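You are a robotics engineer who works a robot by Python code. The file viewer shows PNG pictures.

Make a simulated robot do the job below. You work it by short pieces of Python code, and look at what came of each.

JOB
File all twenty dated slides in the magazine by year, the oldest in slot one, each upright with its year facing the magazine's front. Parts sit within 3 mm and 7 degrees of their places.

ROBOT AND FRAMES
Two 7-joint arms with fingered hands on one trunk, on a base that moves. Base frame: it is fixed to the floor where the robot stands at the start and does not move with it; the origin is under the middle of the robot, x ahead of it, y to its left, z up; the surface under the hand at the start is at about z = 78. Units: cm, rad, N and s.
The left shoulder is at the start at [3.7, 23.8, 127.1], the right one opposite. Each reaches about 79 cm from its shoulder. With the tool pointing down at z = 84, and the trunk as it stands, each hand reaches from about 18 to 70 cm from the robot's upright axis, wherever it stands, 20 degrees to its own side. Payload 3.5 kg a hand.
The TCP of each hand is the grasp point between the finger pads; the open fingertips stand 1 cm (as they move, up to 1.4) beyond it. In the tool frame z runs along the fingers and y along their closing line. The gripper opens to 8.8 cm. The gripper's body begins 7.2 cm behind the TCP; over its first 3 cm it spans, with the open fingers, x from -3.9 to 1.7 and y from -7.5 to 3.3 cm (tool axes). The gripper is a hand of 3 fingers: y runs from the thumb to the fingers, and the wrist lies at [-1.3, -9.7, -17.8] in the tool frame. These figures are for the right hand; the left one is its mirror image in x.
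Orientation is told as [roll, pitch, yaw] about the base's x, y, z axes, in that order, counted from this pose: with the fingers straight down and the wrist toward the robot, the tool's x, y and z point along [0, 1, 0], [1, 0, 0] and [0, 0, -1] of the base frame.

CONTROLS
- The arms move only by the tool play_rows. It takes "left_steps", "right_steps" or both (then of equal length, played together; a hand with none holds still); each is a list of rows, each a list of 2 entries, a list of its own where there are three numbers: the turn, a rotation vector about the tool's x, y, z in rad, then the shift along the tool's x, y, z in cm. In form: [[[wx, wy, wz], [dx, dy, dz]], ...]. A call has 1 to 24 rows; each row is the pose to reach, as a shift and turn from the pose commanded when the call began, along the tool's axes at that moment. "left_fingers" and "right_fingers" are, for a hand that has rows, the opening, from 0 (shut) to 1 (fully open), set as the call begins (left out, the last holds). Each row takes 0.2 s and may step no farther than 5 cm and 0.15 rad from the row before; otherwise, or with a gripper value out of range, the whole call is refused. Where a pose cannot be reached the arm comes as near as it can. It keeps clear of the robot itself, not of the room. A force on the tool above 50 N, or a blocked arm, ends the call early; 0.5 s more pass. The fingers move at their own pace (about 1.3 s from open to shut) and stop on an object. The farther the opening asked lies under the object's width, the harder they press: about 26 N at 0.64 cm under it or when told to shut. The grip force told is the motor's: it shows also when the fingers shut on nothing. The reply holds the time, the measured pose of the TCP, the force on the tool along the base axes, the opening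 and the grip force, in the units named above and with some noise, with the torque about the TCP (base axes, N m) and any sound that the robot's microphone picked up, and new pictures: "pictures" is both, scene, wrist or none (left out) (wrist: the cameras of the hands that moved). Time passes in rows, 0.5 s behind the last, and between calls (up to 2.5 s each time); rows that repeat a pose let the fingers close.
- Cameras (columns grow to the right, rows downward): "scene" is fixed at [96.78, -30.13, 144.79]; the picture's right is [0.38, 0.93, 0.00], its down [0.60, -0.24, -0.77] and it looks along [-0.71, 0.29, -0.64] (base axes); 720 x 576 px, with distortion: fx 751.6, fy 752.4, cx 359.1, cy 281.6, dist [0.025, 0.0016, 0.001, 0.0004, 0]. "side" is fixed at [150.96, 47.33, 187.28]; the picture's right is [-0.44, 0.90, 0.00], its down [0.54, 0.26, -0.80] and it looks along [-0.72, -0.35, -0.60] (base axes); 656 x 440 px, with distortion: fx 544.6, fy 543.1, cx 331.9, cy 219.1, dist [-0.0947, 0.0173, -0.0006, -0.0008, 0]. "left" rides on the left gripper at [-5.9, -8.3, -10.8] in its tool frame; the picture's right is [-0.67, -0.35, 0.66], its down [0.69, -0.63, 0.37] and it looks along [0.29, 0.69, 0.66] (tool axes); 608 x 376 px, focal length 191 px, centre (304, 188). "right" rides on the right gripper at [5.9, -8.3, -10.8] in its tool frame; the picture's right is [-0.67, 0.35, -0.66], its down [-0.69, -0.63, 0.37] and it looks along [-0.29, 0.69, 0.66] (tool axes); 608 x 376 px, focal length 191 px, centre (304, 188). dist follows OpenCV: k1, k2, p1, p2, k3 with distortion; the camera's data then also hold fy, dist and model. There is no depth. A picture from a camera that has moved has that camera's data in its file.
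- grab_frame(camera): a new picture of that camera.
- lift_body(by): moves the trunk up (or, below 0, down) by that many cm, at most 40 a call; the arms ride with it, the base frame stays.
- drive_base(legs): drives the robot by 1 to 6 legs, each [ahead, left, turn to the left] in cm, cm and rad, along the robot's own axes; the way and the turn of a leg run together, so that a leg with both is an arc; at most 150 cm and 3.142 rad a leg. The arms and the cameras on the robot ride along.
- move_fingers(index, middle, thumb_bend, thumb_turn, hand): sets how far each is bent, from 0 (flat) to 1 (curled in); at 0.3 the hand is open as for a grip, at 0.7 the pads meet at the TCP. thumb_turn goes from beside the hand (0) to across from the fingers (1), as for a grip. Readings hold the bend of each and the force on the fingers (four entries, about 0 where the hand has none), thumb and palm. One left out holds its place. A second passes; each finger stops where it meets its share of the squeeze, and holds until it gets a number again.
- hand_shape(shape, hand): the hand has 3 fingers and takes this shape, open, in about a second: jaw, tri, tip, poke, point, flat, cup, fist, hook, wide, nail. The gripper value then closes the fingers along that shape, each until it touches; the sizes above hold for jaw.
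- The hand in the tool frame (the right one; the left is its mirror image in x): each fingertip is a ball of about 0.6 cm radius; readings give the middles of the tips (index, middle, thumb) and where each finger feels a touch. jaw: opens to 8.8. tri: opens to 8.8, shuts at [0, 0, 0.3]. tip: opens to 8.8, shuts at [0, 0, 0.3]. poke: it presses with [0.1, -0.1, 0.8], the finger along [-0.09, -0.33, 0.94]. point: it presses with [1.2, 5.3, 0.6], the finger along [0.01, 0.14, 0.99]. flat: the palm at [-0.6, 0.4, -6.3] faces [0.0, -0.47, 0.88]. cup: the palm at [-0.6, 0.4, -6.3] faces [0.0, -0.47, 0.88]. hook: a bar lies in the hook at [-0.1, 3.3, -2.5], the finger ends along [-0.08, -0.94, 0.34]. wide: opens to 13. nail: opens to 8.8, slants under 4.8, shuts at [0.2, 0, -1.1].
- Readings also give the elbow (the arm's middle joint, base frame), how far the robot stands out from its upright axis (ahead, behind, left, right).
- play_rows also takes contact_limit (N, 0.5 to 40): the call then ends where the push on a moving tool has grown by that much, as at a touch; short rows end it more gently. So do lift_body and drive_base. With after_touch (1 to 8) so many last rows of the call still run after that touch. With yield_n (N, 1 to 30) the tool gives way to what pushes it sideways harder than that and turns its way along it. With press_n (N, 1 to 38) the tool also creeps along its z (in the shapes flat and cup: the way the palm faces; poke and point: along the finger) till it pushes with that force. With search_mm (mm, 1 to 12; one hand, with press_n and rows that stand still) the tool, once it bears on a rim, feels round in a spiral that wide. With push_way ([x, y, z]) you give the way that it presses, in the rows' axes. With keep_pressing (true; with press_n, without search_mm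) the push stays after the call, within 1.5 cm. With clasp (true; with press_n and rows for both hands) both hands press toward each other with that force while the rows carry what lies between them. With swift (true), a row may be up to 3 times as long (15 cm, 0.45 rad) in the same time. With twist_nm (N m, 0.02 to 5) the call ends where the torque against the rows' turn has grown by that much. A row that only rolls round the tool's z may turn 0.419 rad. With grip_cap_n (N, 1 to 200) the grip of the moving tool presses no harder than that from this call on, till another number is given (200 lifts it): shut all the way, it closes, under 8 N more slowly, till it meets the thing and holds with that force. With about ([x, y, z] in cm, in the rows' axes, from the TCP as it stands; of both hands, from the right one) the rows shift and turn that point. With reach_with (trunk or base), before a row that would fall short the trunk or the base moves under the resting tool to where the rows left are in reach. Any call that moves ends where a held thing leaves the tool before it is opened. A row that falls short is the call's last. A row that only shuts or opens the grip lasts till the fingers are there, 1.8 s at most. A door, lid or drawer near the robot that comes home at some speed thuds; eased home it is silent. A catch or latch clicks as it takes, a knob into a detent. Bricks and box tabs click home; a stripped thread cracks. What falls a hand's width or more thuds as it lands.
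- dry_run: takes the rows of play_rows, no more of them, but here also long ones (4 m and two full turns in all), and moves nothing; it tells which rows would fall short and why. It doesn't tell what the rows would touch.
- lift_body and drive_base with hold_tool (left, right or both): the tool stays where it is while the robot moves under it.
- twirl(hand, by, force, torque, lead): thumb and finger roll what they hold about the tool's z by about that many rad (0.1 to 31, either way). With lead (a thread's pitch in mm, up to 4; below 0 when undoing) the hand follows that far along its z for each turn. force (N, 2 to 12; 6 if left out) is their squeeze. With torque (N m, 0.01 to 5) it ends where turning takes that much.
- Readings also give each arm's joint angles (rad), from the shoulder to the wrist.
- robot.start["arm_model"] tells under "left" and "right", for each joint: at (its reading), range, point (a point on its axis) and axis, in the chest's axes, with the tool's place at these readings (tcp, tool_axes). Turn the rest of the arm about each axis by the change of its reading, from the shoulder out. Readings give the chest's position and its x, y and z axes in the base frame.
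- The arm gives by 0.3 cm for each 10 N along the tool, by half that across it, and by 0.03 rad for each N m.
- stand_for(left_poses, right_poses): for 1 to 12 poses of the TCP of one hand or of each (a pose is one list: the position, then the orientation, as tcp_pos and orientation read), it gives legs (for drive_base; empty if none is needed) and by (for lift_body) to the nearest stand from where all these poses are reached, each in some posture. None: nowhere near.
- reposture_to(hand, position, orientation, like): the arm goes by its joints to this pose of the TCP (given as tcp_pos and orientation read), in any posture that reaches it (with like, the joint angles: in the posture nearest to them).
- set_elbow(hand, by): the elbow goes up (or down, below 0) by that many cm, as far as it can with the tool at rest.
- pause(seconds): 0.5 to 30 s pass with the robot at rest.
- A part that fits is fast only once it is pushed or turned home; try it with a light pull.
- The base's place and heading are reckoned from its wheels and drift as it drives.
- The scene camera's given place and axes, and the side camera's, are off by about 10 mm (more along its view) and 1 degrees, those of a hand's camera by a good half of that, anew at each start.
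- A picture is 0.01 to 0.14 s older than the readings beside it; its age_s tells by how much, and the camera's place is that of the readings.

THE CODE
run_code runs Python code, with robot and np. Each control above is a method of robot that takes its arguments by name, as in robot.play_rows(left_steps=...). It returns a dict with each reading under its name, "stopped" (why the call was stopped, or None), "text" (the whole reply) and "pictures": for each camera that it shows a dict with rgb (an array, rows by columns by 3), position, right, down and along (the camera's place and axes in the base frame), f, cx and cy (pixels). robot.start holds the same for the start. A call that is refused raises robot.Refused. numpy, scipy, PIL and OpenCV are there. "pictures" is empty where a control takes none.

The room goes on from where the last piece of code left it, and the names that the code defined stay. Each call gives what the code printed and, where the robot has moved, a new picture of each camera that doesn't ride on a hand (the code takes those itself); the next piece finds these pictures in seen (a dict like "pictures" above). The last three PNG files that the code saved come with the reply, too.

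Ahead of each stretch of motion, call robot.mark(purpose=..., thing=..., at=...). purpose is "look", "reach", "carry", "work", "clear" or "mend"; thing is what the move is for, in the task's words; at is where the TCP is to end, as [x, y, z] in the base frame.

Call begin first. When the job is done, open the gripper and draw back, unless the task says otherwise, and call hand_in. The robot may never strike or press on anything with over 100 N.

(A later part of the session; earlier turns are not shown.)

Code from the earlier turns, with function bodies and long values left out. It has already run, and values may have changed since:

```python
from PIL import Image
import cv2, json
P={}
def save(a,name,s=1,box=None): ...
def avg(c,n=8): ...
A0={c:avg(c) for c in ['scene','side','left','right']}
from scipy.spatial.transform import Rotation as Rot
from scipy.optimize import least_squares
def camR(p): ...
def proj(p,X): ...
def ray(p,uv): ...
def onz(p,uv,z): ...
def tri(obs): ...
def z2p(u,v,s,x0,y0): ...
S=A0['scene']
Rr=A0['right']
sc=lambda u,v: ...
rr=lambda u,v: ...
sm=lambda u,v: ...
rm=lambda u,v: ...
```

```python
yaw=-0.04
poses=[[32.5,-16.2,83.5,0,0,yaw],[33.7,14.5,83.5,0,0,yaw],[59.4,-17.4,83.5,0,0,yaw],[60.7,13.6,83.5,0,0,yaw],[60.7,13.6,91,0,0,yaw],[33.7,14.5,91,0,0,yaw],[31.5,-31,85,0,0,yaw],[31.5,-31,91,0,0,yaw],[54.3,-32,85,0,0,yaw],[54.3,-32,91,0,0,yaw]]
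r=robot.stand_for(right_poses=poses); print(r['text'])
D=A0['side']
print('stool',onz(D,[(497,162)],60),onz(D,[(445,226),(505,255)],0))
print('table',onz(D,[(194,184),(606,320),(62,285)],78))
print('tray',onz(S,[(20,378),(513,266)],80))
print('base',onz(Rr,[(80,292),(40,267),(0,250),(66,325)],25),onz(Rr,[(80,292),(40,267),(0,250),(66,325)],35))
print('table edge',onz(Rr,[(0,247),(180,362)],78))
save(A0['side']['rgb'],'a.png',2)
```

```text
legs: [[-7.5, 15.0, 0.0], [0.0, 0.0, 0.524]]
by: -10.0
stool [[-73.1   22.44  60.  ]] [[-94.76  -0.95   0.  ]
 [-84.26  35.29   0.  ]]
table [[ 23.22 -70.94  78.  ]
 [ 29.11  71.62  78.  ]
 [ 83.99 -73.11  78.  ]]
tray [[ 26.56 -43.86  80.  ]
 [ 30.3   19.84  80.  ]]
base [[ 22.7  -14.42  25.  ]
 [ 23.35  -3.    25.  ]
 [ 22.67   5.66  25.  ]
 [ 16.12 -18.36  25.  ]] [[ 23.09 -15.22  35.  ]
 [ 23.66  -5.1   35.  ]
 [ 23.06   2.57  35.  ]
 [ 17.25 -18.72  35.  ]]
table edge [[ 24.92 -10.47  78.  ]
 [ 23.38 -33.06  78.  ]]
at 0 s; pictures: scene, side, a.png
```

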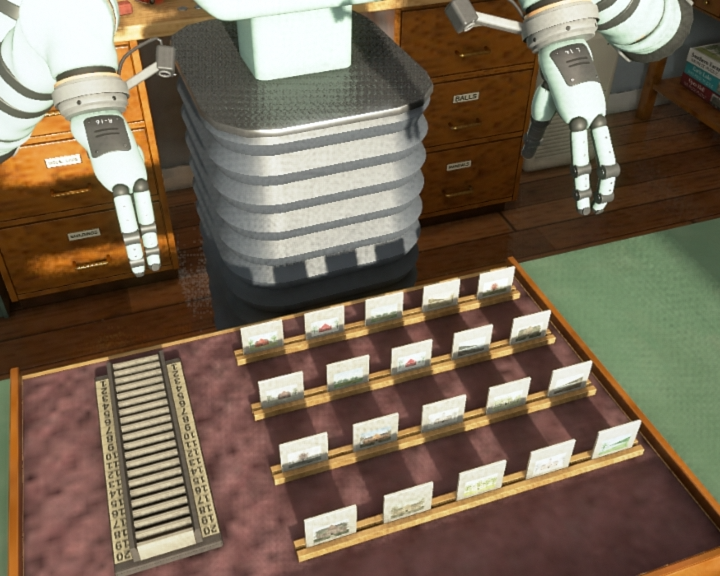

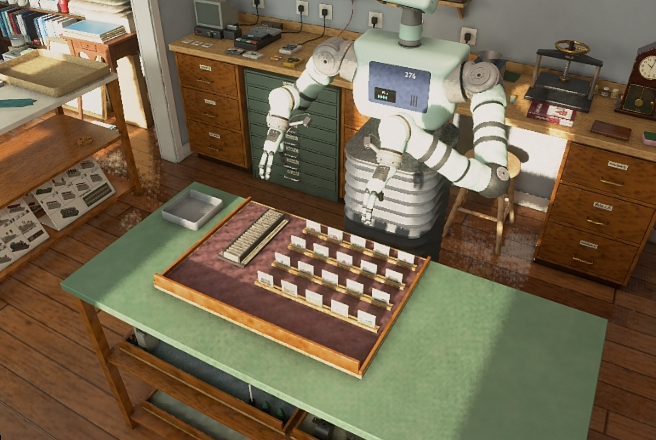

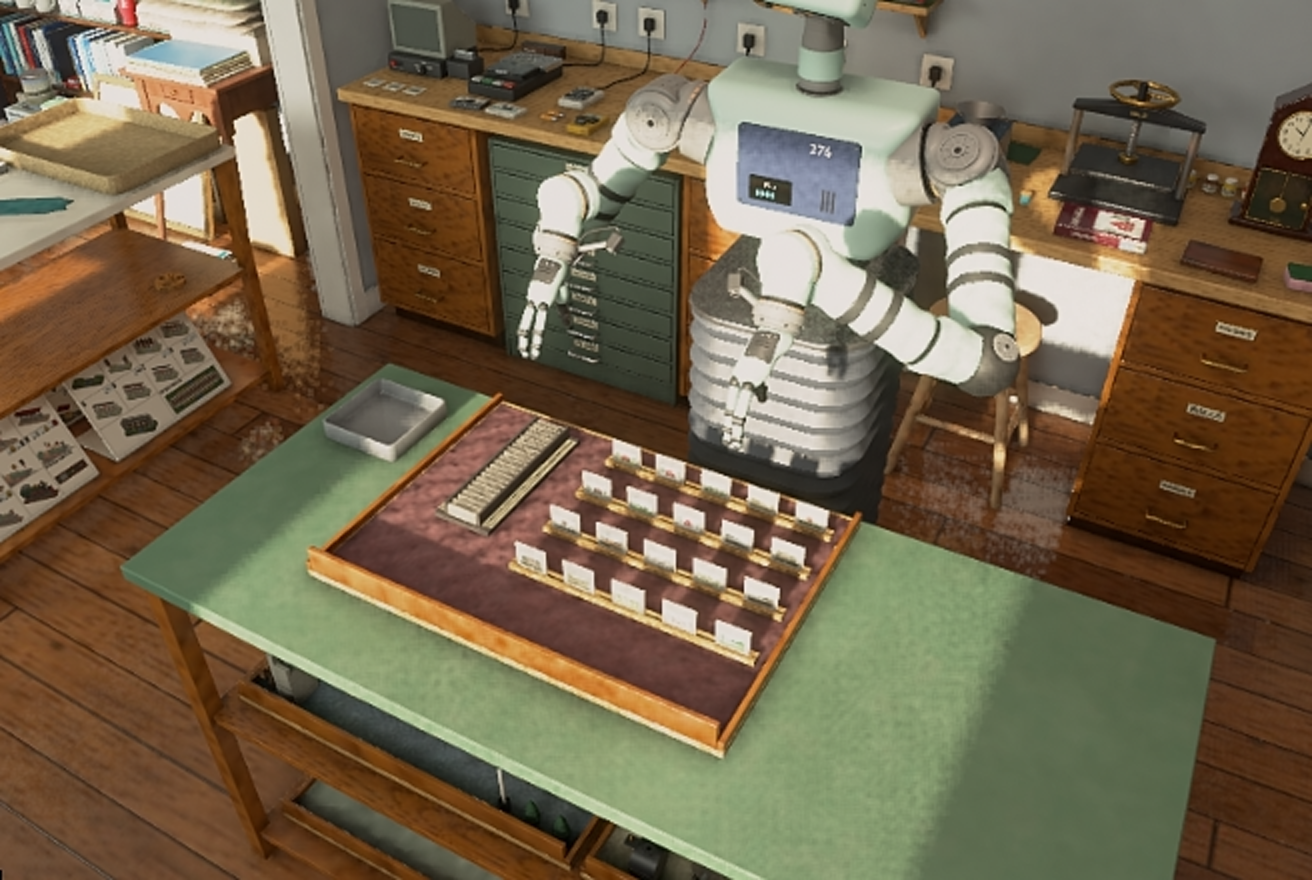

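```python
AM=robot.start['arm_model']
def fk(hand,q):
    m=AM[hand]; Rm=np.eye(3); t=np.zeros(3); pts=[]
    for i in range(7):
        a=np.array(m['axis'][i]); a=a/np.linalg.norm(a); p=np.array(m['point'][i])
        pts.append(Rm@p+t)
        Ri=Rot.from_rotvec(a*(q[i]-m['at'][i])).as_matrix()
        t=Rm@(p-Ri@p)+t; Rm=Rm@Ri
    return Rm@np.array(m['tcp'])+t, Rm@np.array(m['tool_axes']).T, pts
R0=np.array([[0,1,0],[1,0,0],[0,0,-1.]]).T
def Rof(o): return Rot.from_euler('xyz',o).as_matrix()@R0
CH=np.array(robot.start['chest axes']).T; CP=np.array(robot.start['chest position'])
def ik(hand,pos,o,stand,q0=None):
    bx,by,h,dz=stand; Rz=Rot.from_euler('z',h).as_matrix()
    cp=Rz@CP+[bx,by,dz]; cr=Rz@CH
    pt=cr.T@(np.array(pos)-cp); Rt=cr.T@Rof(o)
    rg=np.array(AM[hand]['range']); mid=rg.mean(1); half=(rg[:,1]-rg[:,0])/2
    if q0 is None: q0=np.array(AM[hand]['at'])
    q0=np.clip(q0,rg[:,0]+.01,rg[:,1]-.01)
    def f(q):
        p,Rm,_=fk(hand,q)
        return np.r_[(p-pt),30*Rot.from_matrix(Rt.T@Rm).as_rotvec(),0.1*((q-mid)/half)**4]
    s=least_squares(f,q0,bounds=(rg[:,0],rg[:,1]),max_nfev=60)
    q=s.x; p,Rm,pts=fk(hand,q)
    return q,np.linalg.norm(s.fun[:6]),np.min(np.r_[q-rg[:,0],rg[:,1]-q]),cr@pts[3]+cp,np.linalg.norm(pts[5]-pts[1])
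for st in [(0,0,0,0),(0,0,0,-10),(0,12,0,-10),(0,15,0,-5),(0,18,0,-8),(0,18,0,-12),(-2,20,0,-12),(-7.5,15,.524,-10),(-3,15,.2,-8),(-4,10,.3,-8)]:
    out=[ik('right',p[:3],p[3:],st) for p in poses]
    print(st,'\n err',np.array([o[1] for o in out]),'\n marg',np.array([o[2] for o in out]),'\n d',np.array([o[4] for o in out]),'\n elbz',np.array([o[3][2] for o in out]))
```

```text
(0, 0, 0, 0) 
 err [0.   0.   0.   5.36 2.82 0.   0.   0.   0.   0.  ] 
 marg [0.38 0.27 0.78 0.1  0.11 0.29 0.33 0.16 0.83 0.97] 
 d [33.35 49.74 53.06 58.98 58.98 46.27 32.24 28.03 48.77 46.07] 
 elbz [ 98.75 103.76 106.05 115.02 118.44 105.48 101.9  102.82 101.81 104.8 ]
(0, 0, 0, -10) 
 err [0.   0.   0.   2.15 0.67 0.   0.   0.87 0.   0.  ] 
 marg [0.11 0.29 0.92 0.11 0.13 0.27 0.07 0.   0.89 0.81] 
 d [26.55 45.32 48.93 58.98 58.98 42.99 25.59 23.68 44.6  42.99] 
 elbz [ 87.21  96.67  99.07 109.66 113.5  109.85  92.74 101.49  97.15  99.61]
(0, 12, 0, -10) 
 err [0. 0. 0. 0. 0. 0. 0. 0. 0. 0.] 
 marg [0.1  0.38 0.93 0.6  0.65 0.18 0.3  0.22 1.01 1.02] 
 d [26.4  36.51 49.23 55.22 53.44 34.06 31.58 29.5  48.51 47.09] 
 elbz [ 92.4   87.85  96.54 107.23 109.09  88.97  94.08  99.72  95.49  98.45]
(0, 15, 0, -5) 
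 err [0. 0. 0. 0. 0. 0. 0. 0. 0. 0.] 
 marg [0.26 0.53 0.93 0.6  0.7  0.36 0.48 0.37 0.92 1.04] 
 d [30.4  37.03 51.54 55.72 53.28 33.53 35.87 33.16 51.49 49.59] 
 elbz [ 97.19  92.33 100.87 109.32 111.38  92.38  96.41  99.97  99.42 101.46]
(0, 18, 0, -8) 
 err [0. 0. 0. 0. 0. 0. 0. 0. 0. 0.] 
 marg [0.22 0.39 1.   0.72 0.7  0.26 0.51 0.42 0.98 1.12] 
 d [29.5  33.74 51.05 53.56 51.53 30.56 36.44 34.33 51.92 50.39] 
 elbz [ 95.01  88.81  99.09 106.06 105.38  89.32  94.92  99.33  98.07 100.54]
(0, 18, 0, -12) 
 err [0. 0. 0. 0. 0. 0. 0. 0. 0. 0.] 
 marg [0.14 0.32 1.02 0.75 0.71 0.15 0.44 0.38 1.06 1.11] 
 d [27.27 31.87 49.8  52.33 50.82 29.49 34.93 33.43 50.82 49.69] 
 elbz [ 92.36  84.91  95.91 102.86 102.81  86.48  93.65  98.36  95.44  97.38]
(-2, 20, 0, -12) 
 err [0. 0. 0. 0. 0. 0. 0. 0. 0. 0.] 
 marg [0.22 0.32 1.04 0.76 0.74 0.19 0.55 0.49 1.04 1.12] 
 d [29.56 32.06 52.1  53.48 51.98 28.56 37.44 36.12 53.42 52.35] 
 elbz [ 90.9   85.13  97.56 103.43 103.95 112.1   92.65  99.12  97.5   99.51]
(-7.5, 15, 0.524, -10) 
 err [0. 0. 0. 0. 0. 0. 0. 0. 0. 0.] 
 marg [0.1  0.22 1.06 0.99 1.03 0.1  0.42 0.34 1.05 1.01] 
 d [26.27 29.56 47.74 49.19 47.22 26.23 34.32 32.38 49.52 48.24] 
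 elbz [ 92.72  86.32  96.89  97.38 101.35  87.23  90.77  93.35  97.83 100.69]
(-3, 15, 0.2, -8) 
 err [0. 0. 0. 0. 0. 0. 0. 0. 0. 0.] 
 marg [0.16 0.4  0.88 0.8  0.84 0.27 0.41 0.31 1.02 1.09] 
 d [27.8  33.97 49.27 52.88 50.78 30.78 34.14 31.77 49.78 48.24] 
 elbz [ 98.34  88.67  95.56 103.26 104.92  89.38  94.59  96.38  96.59  99.9 ]
(-4, 10, 0.3, -8) 
 err [0. 0. 0. 0. 0. 0. 0. 0. 0. 0.] 
 marg [0.08 0.43 0.98 0.77 0.79 0.25 0.27 0.16 1.02 0.93] 
 d [25.83 36.02 47.52 53.56 51.5  33.02 30.69 28.01 46.97 45.31] 
 elbz [100.03  89.    95.84 102.79 104.17  89.96  94.38  95.87  96.28  99.12]
at 0 s; pictures: none, as the robot has not moved
```

```python
robot.mark(purpose='reach',thing='slides and magazine (one stand for all)',at=[32.9,-10.5,97])
r=robot.drive_base(legs=[[-1.5,17,0]]); print(r['text'])
r=robot.lift_body(by=-5); print(r['text'])
LAST=r
A1={c:avg(c,6) for c in ['scene','left','right']}
save(A1['left']['rgb'],'b.png',2)
save(A1['right']['rgb'],'c.png',4,(0,0,330,376))
```

```text
t: 2.0
left_tcp_pos: [46.52, 27.0, 107.97]
left_orientation: [0.0, 0.001, 0.001]
left_contact_force: [1.3, 0.3, -0.3]
left_ft_torque: [0.0, 0.0, -0.01]
left_gripper_width: 8.75
left_gripper_force: 0.0
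left_shape: jaw
left_bend: [0.3, 0.3, 0.3, 0.97]
left_finger forces: [0.0, 0.0, 0.0, 0.1, 0.0, 0.1]
left_fingertips: [[-0.6, 4.92, 0.24], [0.87, 4.97, 0.37], [0.01, -5.01, 0.03]]
left_joint angles: [0.915, 0.546, -0.641, 1.991, 1.374, -2.309, 1.857]
left_elbow: [26.55, 51.27, 112.42]
right_tcp_pos: [32.85, -10.07, 101.96]
right_orientation: [-0.001, 0.004, 0.003]
right_contact_force: [0.4, 0.3, -0.2]
right_ft_torque: [-0.01, 0.0, -0.02]
right_gripper_width: 8.78
right_gripper_force: 0.0
right_shape: jaw
right_bend: [0.3, 0.3, 0.3, 0.97]
right_finger forces: [0.0, 0.0, 0.0, 0.1, 0.1, 0.0]
right_fingertips: [[0.46, 4.93, 0.2], [-0.9, 5.02, 0.31], [-0.06, -5.05, 0.14]]
right_joint angles: [0.065, 0.623, 0.002, 2.513, 1.283, -2.211, 1.3]
right_elbow: [4.73, -24.19, 102.14]
trunk travel left (down, up): [-34.0, 11.5]
robot x, y, heading: [-1.54, 16.68, 0.0]
stands out: [54.4, 23.5, 41.3, 48.7]
chest position: [-3.19, 17.27, 126.51]
chest axes: [[0.9993, 0.0009, -0.0382], [-0.0009, 1.0, -0.0012], [0.0382, 0.0012, 0.9993]]
t: 3.2
left_tcp_pos: [46.44, 26.8, 103.1]
left_orientation: [0.002, 0.0, 0.001]
left_contact_force: [0.1, 0.1, -0.3]
left_ft_torque: [0.01, 0.01, -0.01]
left_gripper_width: 8.75
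left_gripper_force: 0.1
left_shape: jaw
left_bend: [0.3, 0.3, 0.3, 0.97]
left_finger forces: [0.0, 0.1, 0.1, 0.0, 0.1, 0.1]
left_fingertips: [[-0.6, 4.92, 0.24], [0.87, 4.97, 0.37], [0.01, -5.01, 0.03]]
left_joint angles: [1.187, 0.803, -0.96, 2.054, 1.445, -2.018, 1.993]
left_elbow: [29.33, 55.7, 115.52]
right_tcp_pos: [33.17, -10.28, 95.76]
right_orientation: [0.004, 0.036, 0.002]
right_contact_force: [0.0, -0.2, -0.6]
right_ft_torque: [0.01, 0.0, -0.01]
right_gripper_width: 8.78
right_gripper_force: 0.1
right_shape: jaw
right_bend: [0.3, 0.3, 0.3, 0.97]
right_finger forces: [0.0, 0.1, 0.0, 0.1, 0.0, 0.1]
right_fingertips: [[0.46, 4.93, 0.2], [-0.9, 5.02, 0.31], [-0.06, -5.05, 0.14]]
right_joint angles: [0.065, 0.634, 0.005, 2.519, 1.286, -2.204, 1.304]
right_elbow: [5.18, -24.59, 96.5]
trunk travel left (down, up): [-29.0, 16.5]
robot x, y, heading: [-1.54, 16.65, -0.002]
stands out: [54.3, 23.5, 44.7, 49.1]
chest position: [-2.09, 17.02, 121.38]
chest axes: [[0.9971, 0.0009, -0.0755], [-0.0008, 1.0, 0.0005], [0.0755, -0.0004, 0.9971]]
at 3 s; pictures: scene, side, b.png, c.png
```

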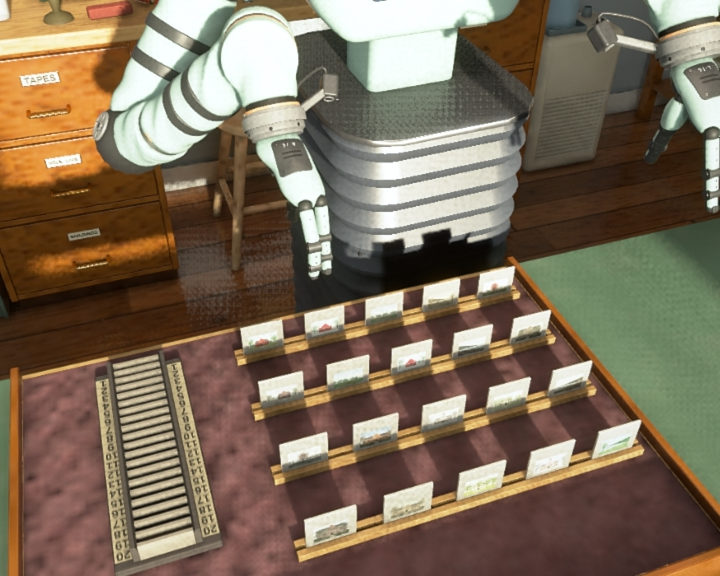

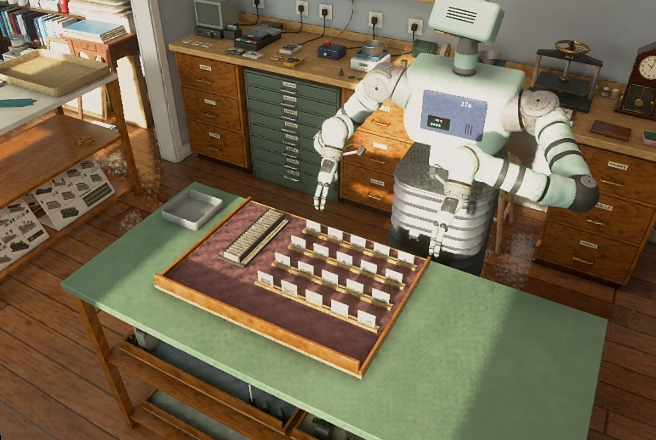

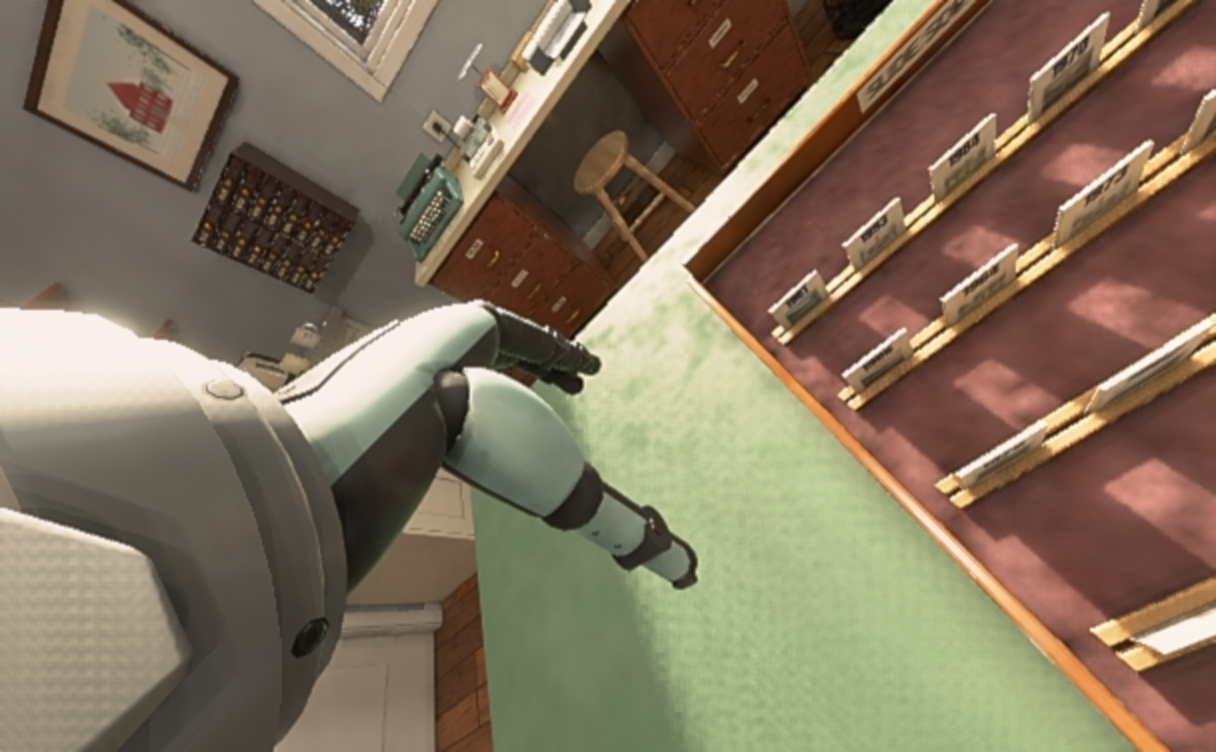

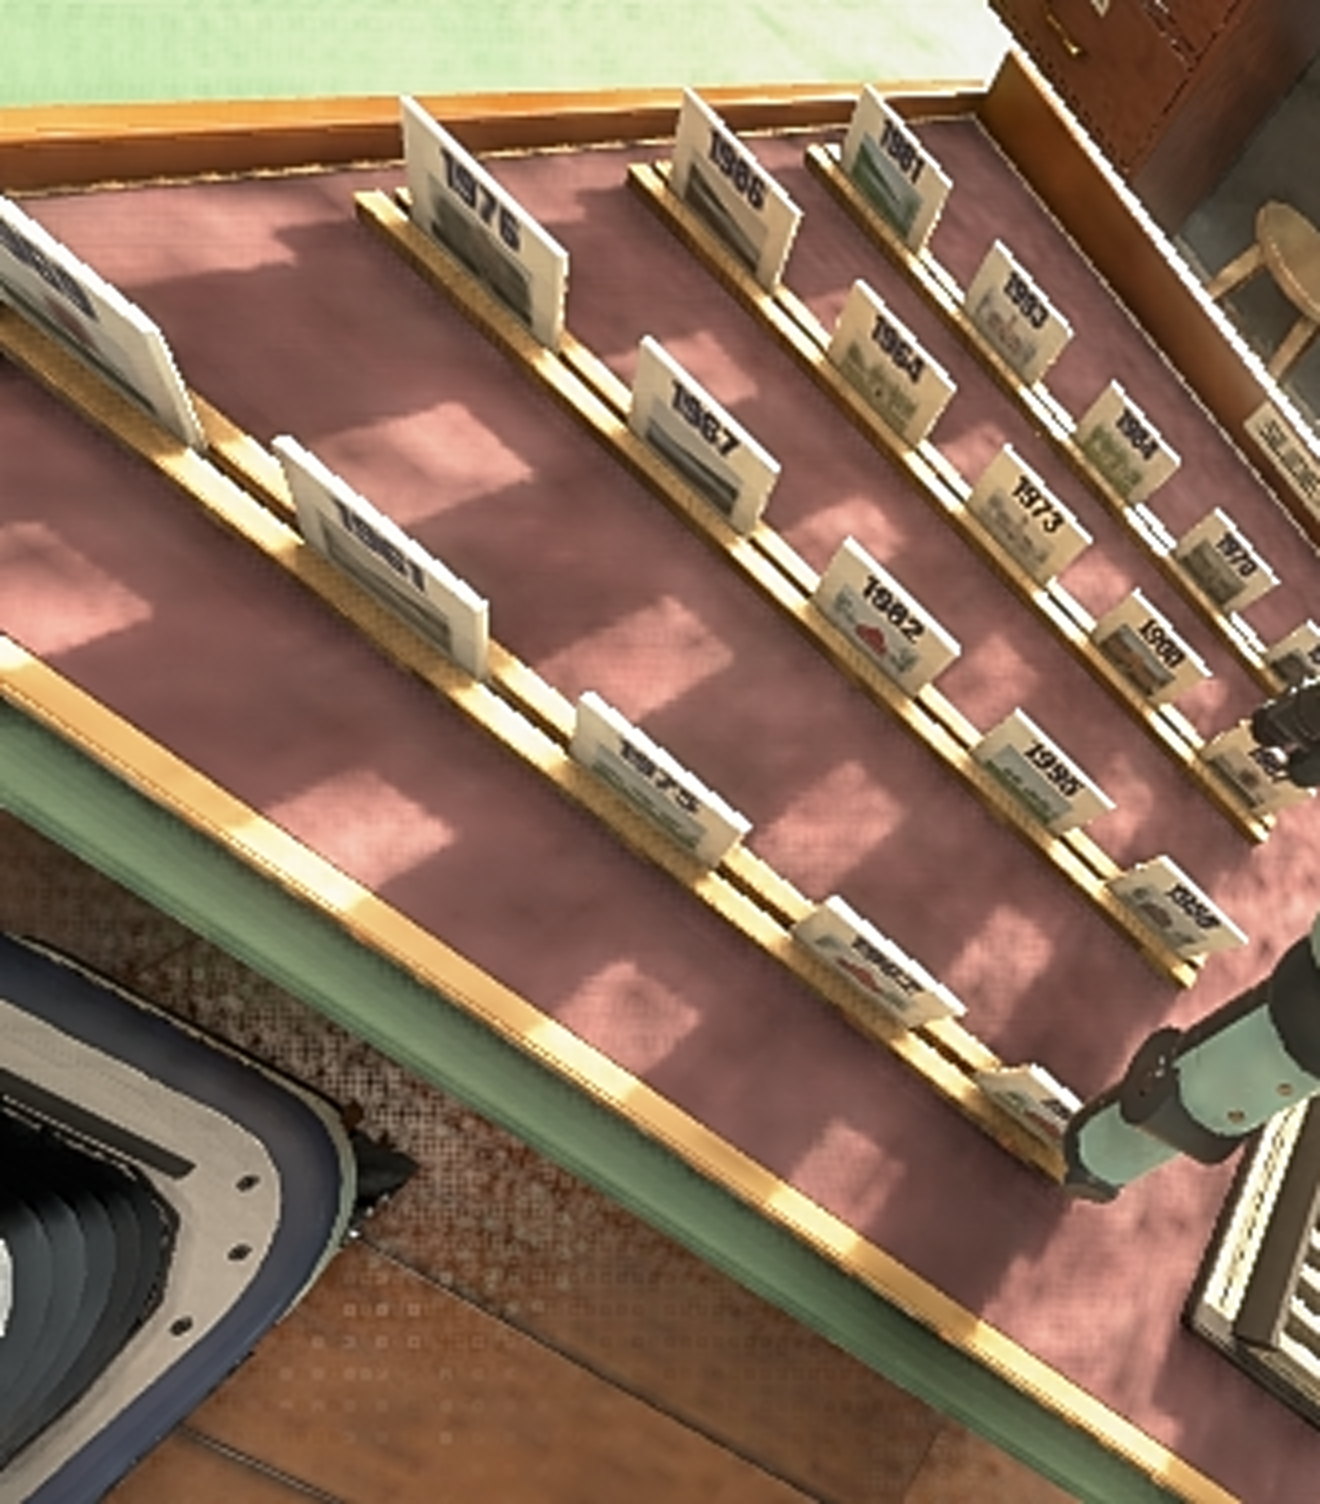

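```python
from scipy.ndimage import map_coordinates
# hand-picked top corners (back face for scene, front face for hand cams): idx=(row,col), col0 = robot's right
sc_tops={(0,0):[(93,264),(216,241)],(0,1):[(283,220),(402,198)],(0,2):[(466,178),(579,157)],(0,3):[(641,138),(750,117)],(0,4):[(807,98),(913,80)],
(1,0):[(145,424),(277,394)],(1,1):[(349,375),(477,345)],(1,2):[(546,327),(667,298)],(1,3):[(731,281),(849,254)],(1,4):[(909,236),(1022,210)],
(2,0):[(208,613),(351,577)],(2,1):[(428,553),(564,519)],(2,2):[(638,497),(768,463)],(2,3):[(836,443),(961,411)],(2,4):[(1026,392),(1146,362)],
(3,0):[(283,837),(438,795)],(3,1):[(521,766),(668,725)],(3,2):[(747,698),(888,659)],(3,3):[(960,633),(1095,598)],(3,4):[(1164,572),(1293,539)]}
r1=lambda u,v:z2p(u,v,4,0,0)
r1_tops={(0,1):[(963,1014),(834,897)],(0,2):[(750,826),(586,692)],(0,3):[(487,603),(281,437)],(1,0):[(1247,942),(1164,856)],(1,1):[(1115,808),(1018,709)],(1,2):[(960,650),(849,538)],(1,3):[(779,467),(648,337)],(1,4):[(567,257),(405,95)],
(2,1):[(1210,675),(1136,590)],(2,2):[(1091,541),(1008,445)],(2,3):[(956,389),(860,280)],(2,4):[(801,213),(690,88)],(3,1):[(1278,582),(1218,508)],(3,2):[(1180,461),(1114,381)],(3,3):[(1072,332),(999,240)],(3,4):[(951,183),(867,85)]}
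r0_tops={(0,0):[(744,1130),(548,986)],(1,0):[(1023,912),(888,787)],(2,0):[(1204,765),(1101,661)],(3,0):[(1329,667),(1250,576)],(3,3):[(884,168),(764,40)],(1,2):[(550,482),(356,308)],(2,2):[(849,402),(712,265)],(2,3):[(634,184),(476,25)],(1,1):[(806,714),(643,565)],(3,2):[(1048,353),(944,241)]}
def adj(p,d):
    "camera corrected by d: rotvec (camera axes), shift (camera axes)"
    R=camR(p); q=dict(p); R2=Rot.from_rotvec(d[:3]).as_matrix()@R
    q['right'],q['down'],q['along']=R2; q['position']=p['position']+R.T@d[3:6]; return q
def shiftw(p,d):
    Rz=Rot.from_euler('z',d[2]).as_matrix(); q=dict(p)
    for k in ['right','down','along','position']: q[k]=Rz@p[k]
    q['position']=q['position']+[d[0],d[1],0]; return q
keys=sorted(sc_tops)
def res(x):
    ds,dr,dw=x[:6],x[6:12],x[12:15]; zt,yw=x[15:17]; xy=x[17:].reshape(-1,2)
    s=adj(A1['scene'],ds); a=adj(A1['right'],dr); b=shiftw(adj(A0['right'],dr),dw); out=[]
    ey=np.array([-np.sin(yw),np.cos(yw),0])
    for i,k in enumerate(keys):
        c=np.r_[xy[i],zt]; X=np.array([c-2.5*ey,c+2.5*ey])
        out.append((proj(s,X)-[sc(*u) for u in sc_tops[k]]).ravel())
        if k in r1_tops: out.append((proj(a,X)-[r1(*u) for u in r1_tops[k]]).ravel())
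        if k in r0_tops: out.append((proj(b,X)-[rr(*u) for u in r0_tops[k]]).ravel())
    return np.r_[np.concatenate(out)/0.5,ds[:3]/.012,ds[3:]/.8,dr[:3]/.006,dr[3:]/.4,dw/[.3,.4,.005]]
x0=np.r_[np.zeros(15),84.2,-.04,np.array([[32.5+9*k[0],-16.2+7.7*k[1]] for k in keys]).ravel()]
s=least_squares(res,x0); x=s.x
np.set_printoptions(precision=3); print(np.sqrt(np.mean(s.fun**2)),x[:6],x[6:12],x[12:17]); print(x[17:].reshape(4,5,2))
DS,DR,DW=x[:6],x[6:12],x[12:15]; ZT,YW=x[15:17]; SL={k:np.r_[x[17:].reshape(-1,2)[i],ZT] for i,k in enumerate(keys)}
def face(p,c,yw,top=0.2,bot=3.2,ppc=50,half=2.7):
    ey=np.array([-np.sin(yw),np.cos(yw),0]); ex=np.array([np.cos(yw),np.sin(yw),0])
    u=np.arange(-half,half,1/ppc); v=np.arange(-top,bot,1/ppc); U,V=np.meshgrid(u,v)
    X=c-0.15*ex-U.reshape(-1,1)*ey-V.reshape(-1,1)*np.array([0,0,1.])
    uv=proj(p,X).astype(np.float32).reshape(*U.shape,2)
    return cv2.remap(p['rgb'],uv[...,0],uv[...,1],cv2.INTER_LANCZOS4)
def sheet(p,name):
    Image.fromarray(np.vstack([np.hstack([face(p,SL[(r_,c_)],YW) for c_ in range(4,-1,-1)]) for r_ in range(3,-1,-1)])).save(name)
sheet(adj(A1['right'],DR),'a.png'); sheet(shiftw(adj(A0['right'],DR),DW),'b.png'); sheet(A1['left'],'c.png')
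```

```text
0.7014881372201529 [-0.011  0.01   0.011  0.495  0.471 -0.38 ] [ 0.008 -0.006  0.004 -0.06   0.232 -0.224] [-0.059 -0.049 -0.002 84.14  -0.051]
[[[ 32.062 -16.56 ]
  [ 32.299  -8.801]
  [ 32.63   -0.988]
  [ 32.935   6.794]
  [ 33.067  14.586]]

 [[ 41.002 -16.933]
  [ 41.329  -9.145]
  [ 41.649  -1.339]
  [ 41.964   6.456]
  [ 42.205  14.212]]

 [[ 50.066 -17.253]
  [ 50.34   -9.477]
  [ 50.645  -1.667]
  [ 50.929   6.078]
  [ 51.232  13.865]]

 [[ 59.075 -17.59 ]
  [ 59.361  -9.818]
  [ 59.654  -1.998]
  [ 59.928   5.774]
  [ 60.189  13.572]]]
at 3 s; pictures: a.png, b.png, c.png
```

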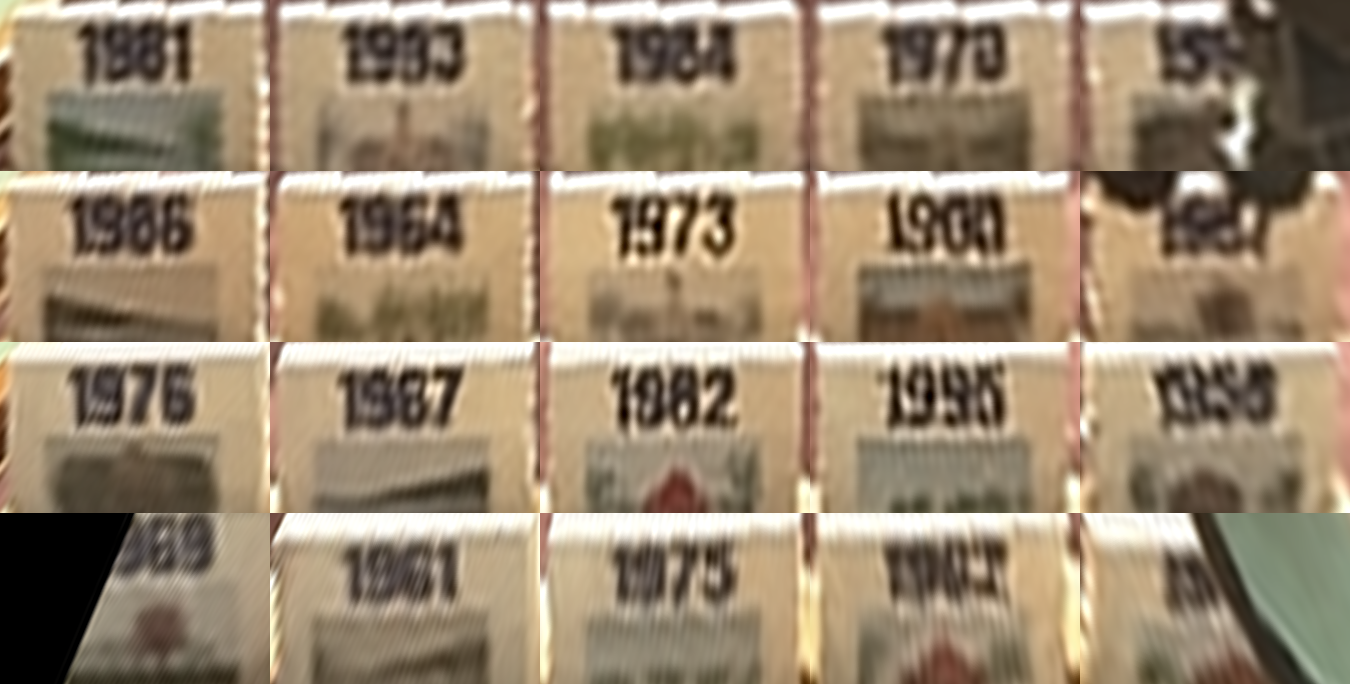

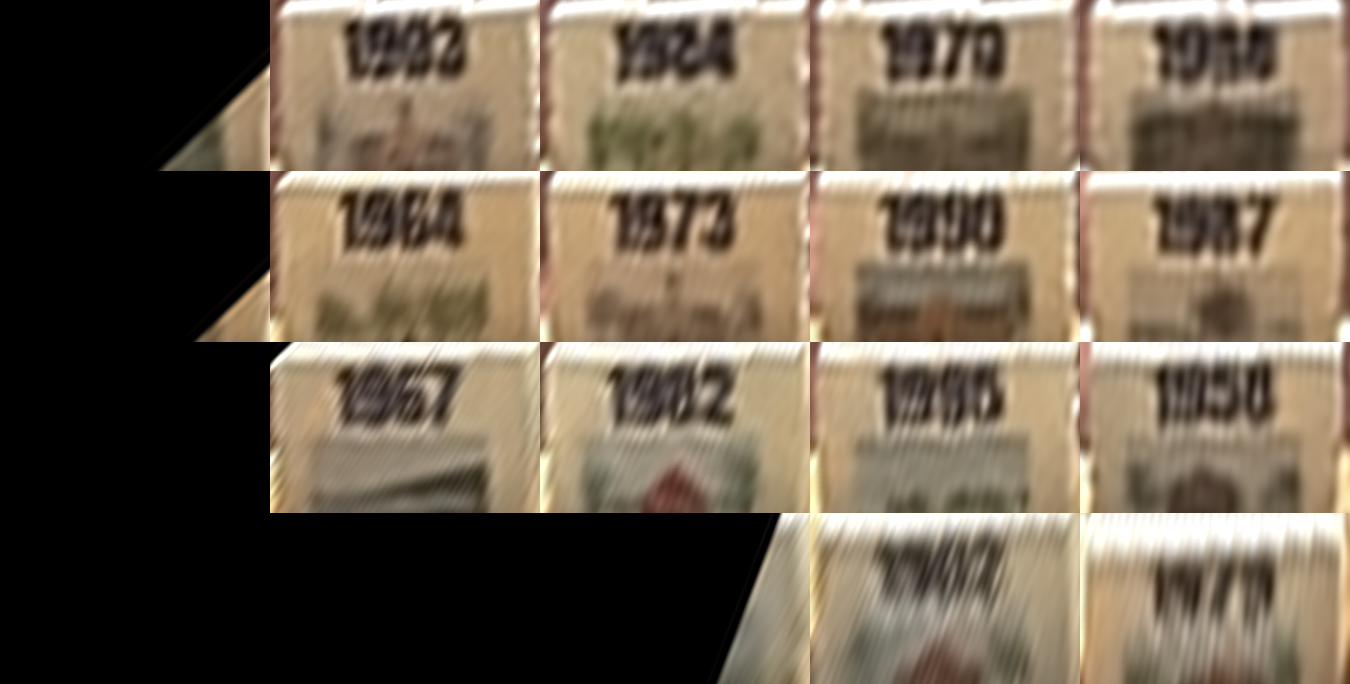

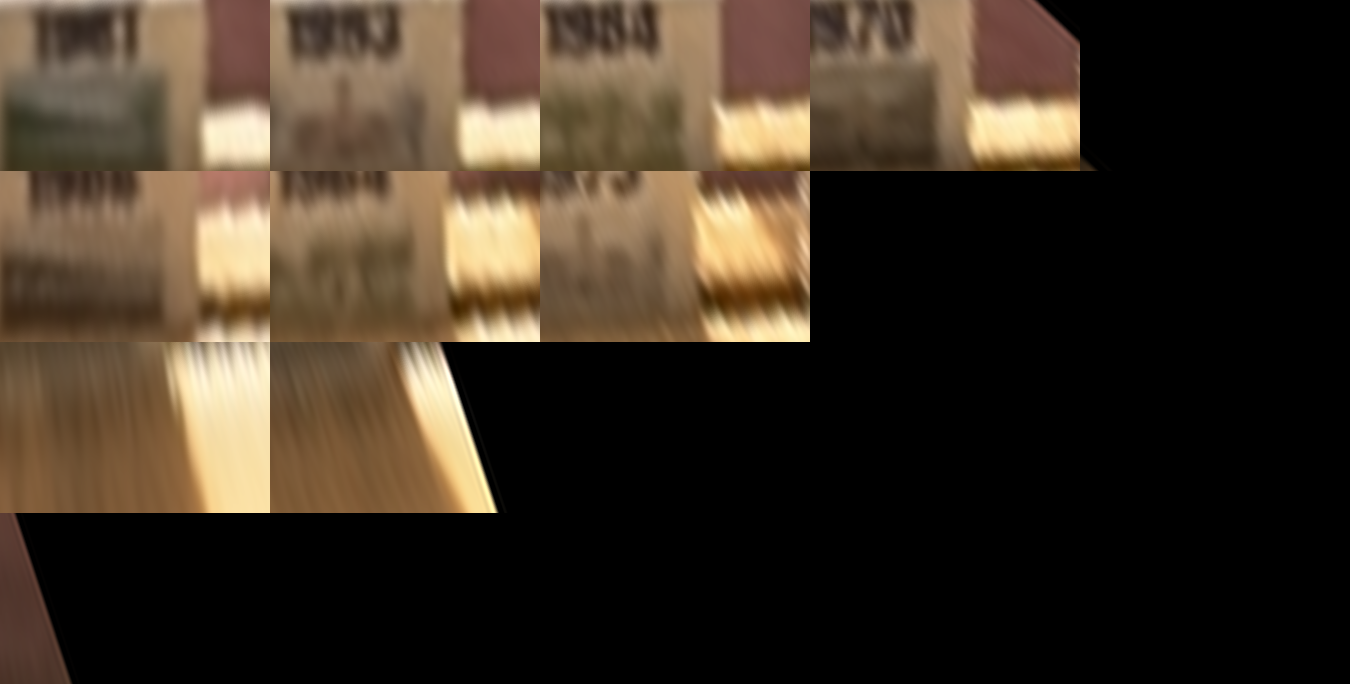

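```python
def state(n=1):
    rs=[robot.grab_frame(camera='right') for i in range(n)]
    return rs
rs=state(6)
print(rs[0].keys()); print(rs[0]['text'])
for r in rs: print(r.get('t'),r.get('right_tcp_pos'),r.get('right_orientation'),r['pictures']['right']['position'],r['pictures']['right']['along'])
def pose_of(r,h): return np.array(r[h+'_tcp_pos'],float),Rof(r[h+'_orientation'])
def rows_from(cur,pts):
    p0,Rc=cur
    return [[Rot.from_matrix(Rc.T@Rm).as_rotvec().tolist(),(Rc.T@(np.array(p)-p0)).tolist()] for p,Rm in pts]
def path(cur,ways,o,n=None,vmax=3.6,nmin=3,blend=1.5):
    "smooth path from cur through waypoints (corners rounded); orientation reaches o at 80% of the way"
    p0,Rc=cur; W=[p0]+[np.array(w,float) for w in ways]; pts=[W[0]]
    for i in range(1,len(W)-1):
        a,b,c=W[i-1],W[i],W[i+1]; la,lc=np.linalg.norm(b-a),np.linalg.norm(c-b)
        if la<1e-6 or lc<1e-6: continue
        s=b-(b-a)/la*min(blend,la/2); e=b+(c-b)/lc*min(blend*2,lc/2)
        for t in np.linspace(0,1,8): pts.append((1-t)**2*s+2*t*(1-t)*b+t*t*e)
    pts.append(W[-1]); pts=np.array(pts); L=np.r_[0,np.cumsum(np.linalg.norm(np.diff(pts,axis=0),axis=1))]
    Rt=Rof(o) if np.ndim(o)==1 else o; rv=Rot.from_matrix(Rc.T@Rt).as_rotvec()
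    if n is None: n=int(min(24,max(nmin,np.ceil(L[-1]*1.5/vmax),np.ceil(np.linalg.norm(rv)*1.9/0.13))))
    out=[]
    for k in range(1,n+1):
        t=k/n; s=3*t*t-2*t**3
        out.append((np.array([np.interp(s*L[-1],L,pts[:,j]) for j in range(3)]),Rc@Rot.from_rotvec(rv*min(1,s/0.85)).as_matrix()))
    return out
YW=-0.038
cr,cl=pose_of(LAST,'right'),pose_of(LAST,'left')
rR=rows_from(cr,path(cr,[[29.5,-19,88]],[0,0,YW],n=8)); rL=rows_from(cl,path(cl,[[30,24,89]],[0,0,0],n=9))
rR=rows_from(cr,path(cr,[[29.5,-19,88]],[0,0,YW],n=9))
print(robot.dry_run(left_steps=rL,right_steps=rR)['text'])
```

```text
dict_keys(['stopped', 'text', 'taken', 'pictures'])
taken
None None None [ 25.12  -4.45 106.79] [ 0.672 -0.283 -0.684]
None None None [ 25.12  -4.45 106.79] [ 0.672 -0.283 -0.684]
None None None [ 25.12  -4.45 106.79] [ 0.672 -0.283 -0.684]
None None None [ 25.12  -4.45 106.79] [ 0.672 -0.283 -0.684]
None None None [ 25.12  -4.45 106.79] [ 0.672 -0.283 -0.684]
None None None [ 25.12  -4.45 106.79] [ 0.672 -0.283 -0.684]
every row is in reach
left fingertips at the last pose, as now bent (base frame): [[34.8, 23.5, 88.9], [34.9, 24.9, 88.8], [24.9, 24.0, 89.0]]
right fingertips at the last pose, as now bent (base frame): [[34.3, -18.7, 87.9], [34.3, -20.1, 87.8], [24.4, -18.8, 88.0]]
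at 3 s; pictures: scene, side
```

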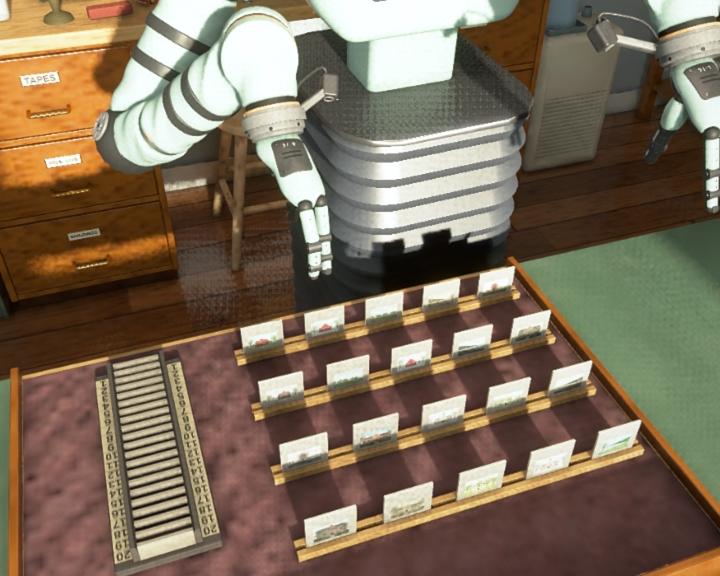

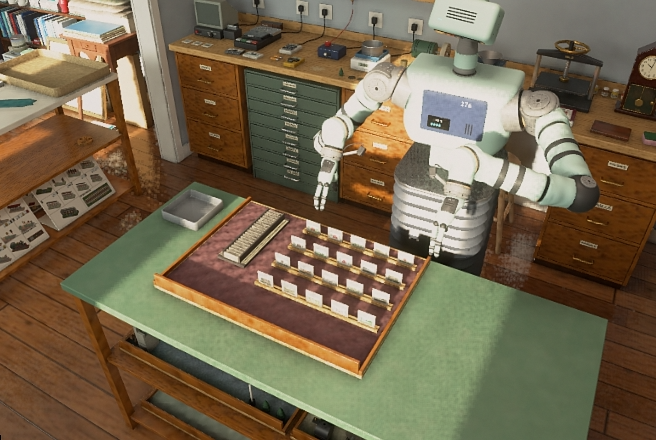

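```python
robot.mark(purpose='look',thing='years on the near row of slides',at=[29.5,-19,88])
r=robot.play_rows(left_steps=rL,right_steps=rR,right_fingers=0.25); print(r['text']); LAST=r
LOG=[]
A2={c:avg(c,6) for c in ['scene','left','right']}; LOG.append((r,A2))
sheet(adj(A2['right'],DR),'a.png'); sheet(A2['left'],'b.png'); save(A2['right']['rgb'],'c.png',2.5)
print(A2['right']['position'])
```

```text
t: 6.2
left_tcp_pos: [29.89, 23.92, 89.18]
left_orientation: [0.0, 0.001, 0.0]
left_contact_force: [0.5, -0.2, 0.2]
left_ft_torque: [0.03, 0.01, 0.01]
left_gripper_width: 8.75
left_gripper_force: 0.0
left_shape: jaw
left_bend: [0.3, 0.3, 0.3, 0.97]
left_finger forces: [0.1, 0.0, 0.0, 0.0, 0.0, 0.0]
left_fingertips: [[-0.6, 4.92, 0.24], [0.87, 4.97, 0.37], [0.01, -5.01, 0.03]]
left_joint angles: [0.878, 0.642, -1.363, 2.375, 1.103, -2.316, 2.539]
left_elbow: [25.2, 53.31, 104.69]
right_tcp_pos: [29.32, -18.9, 88.02]
right_orientation: [-0.003, 0.0, -0.037]
right_contact_force: [0.1, -0.2, 0.6]
right_ft_torque: [0.03, 0.01, -0.04]
right_gripper_width: 2.25
right_gripper_force: 0.0
right_shape: jaw
right_bend: [0.6, 0.6, 0.59, 1.0]
right_finger forces: [0.1, 0.0, 0.0, 0.0, 0.0, 0.0]
right_fingertips: [[0.48, 1.71, 0.28], [-0.94, 1.69, 0.3], [-0.05, -1.75, 0.12]]
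right_joint angles: [-0.342, 0.569, 0.222, 2.379, 1.002, -1.569, 0.689]
right_elbow: [-7.71, -23.29, 97.68]
left joints allow a turn about the tool's z of: [1.571, -0.175]
right joints allow a turn about the tool's z of: [1.396, -4.887]
trunk travel left (down, up): [-29.0, 16.5]
robot x, y, heading: [-1.55, 16.66, -0.002]
stands out: [37.8, 23.5, 42.2, 47.6]
chest position: [-2.24, 16.97, 121.4]
chest axes: [[0.9972, 0.0009, -0.0748], [-0.0008, 1.0, 0.0006], [0.0748, -0.0005, 0.9972]]
[ 21.07 -12.68  98.89]
at 6 s; pictures: scene, side, a.png, b.png, c.png
```

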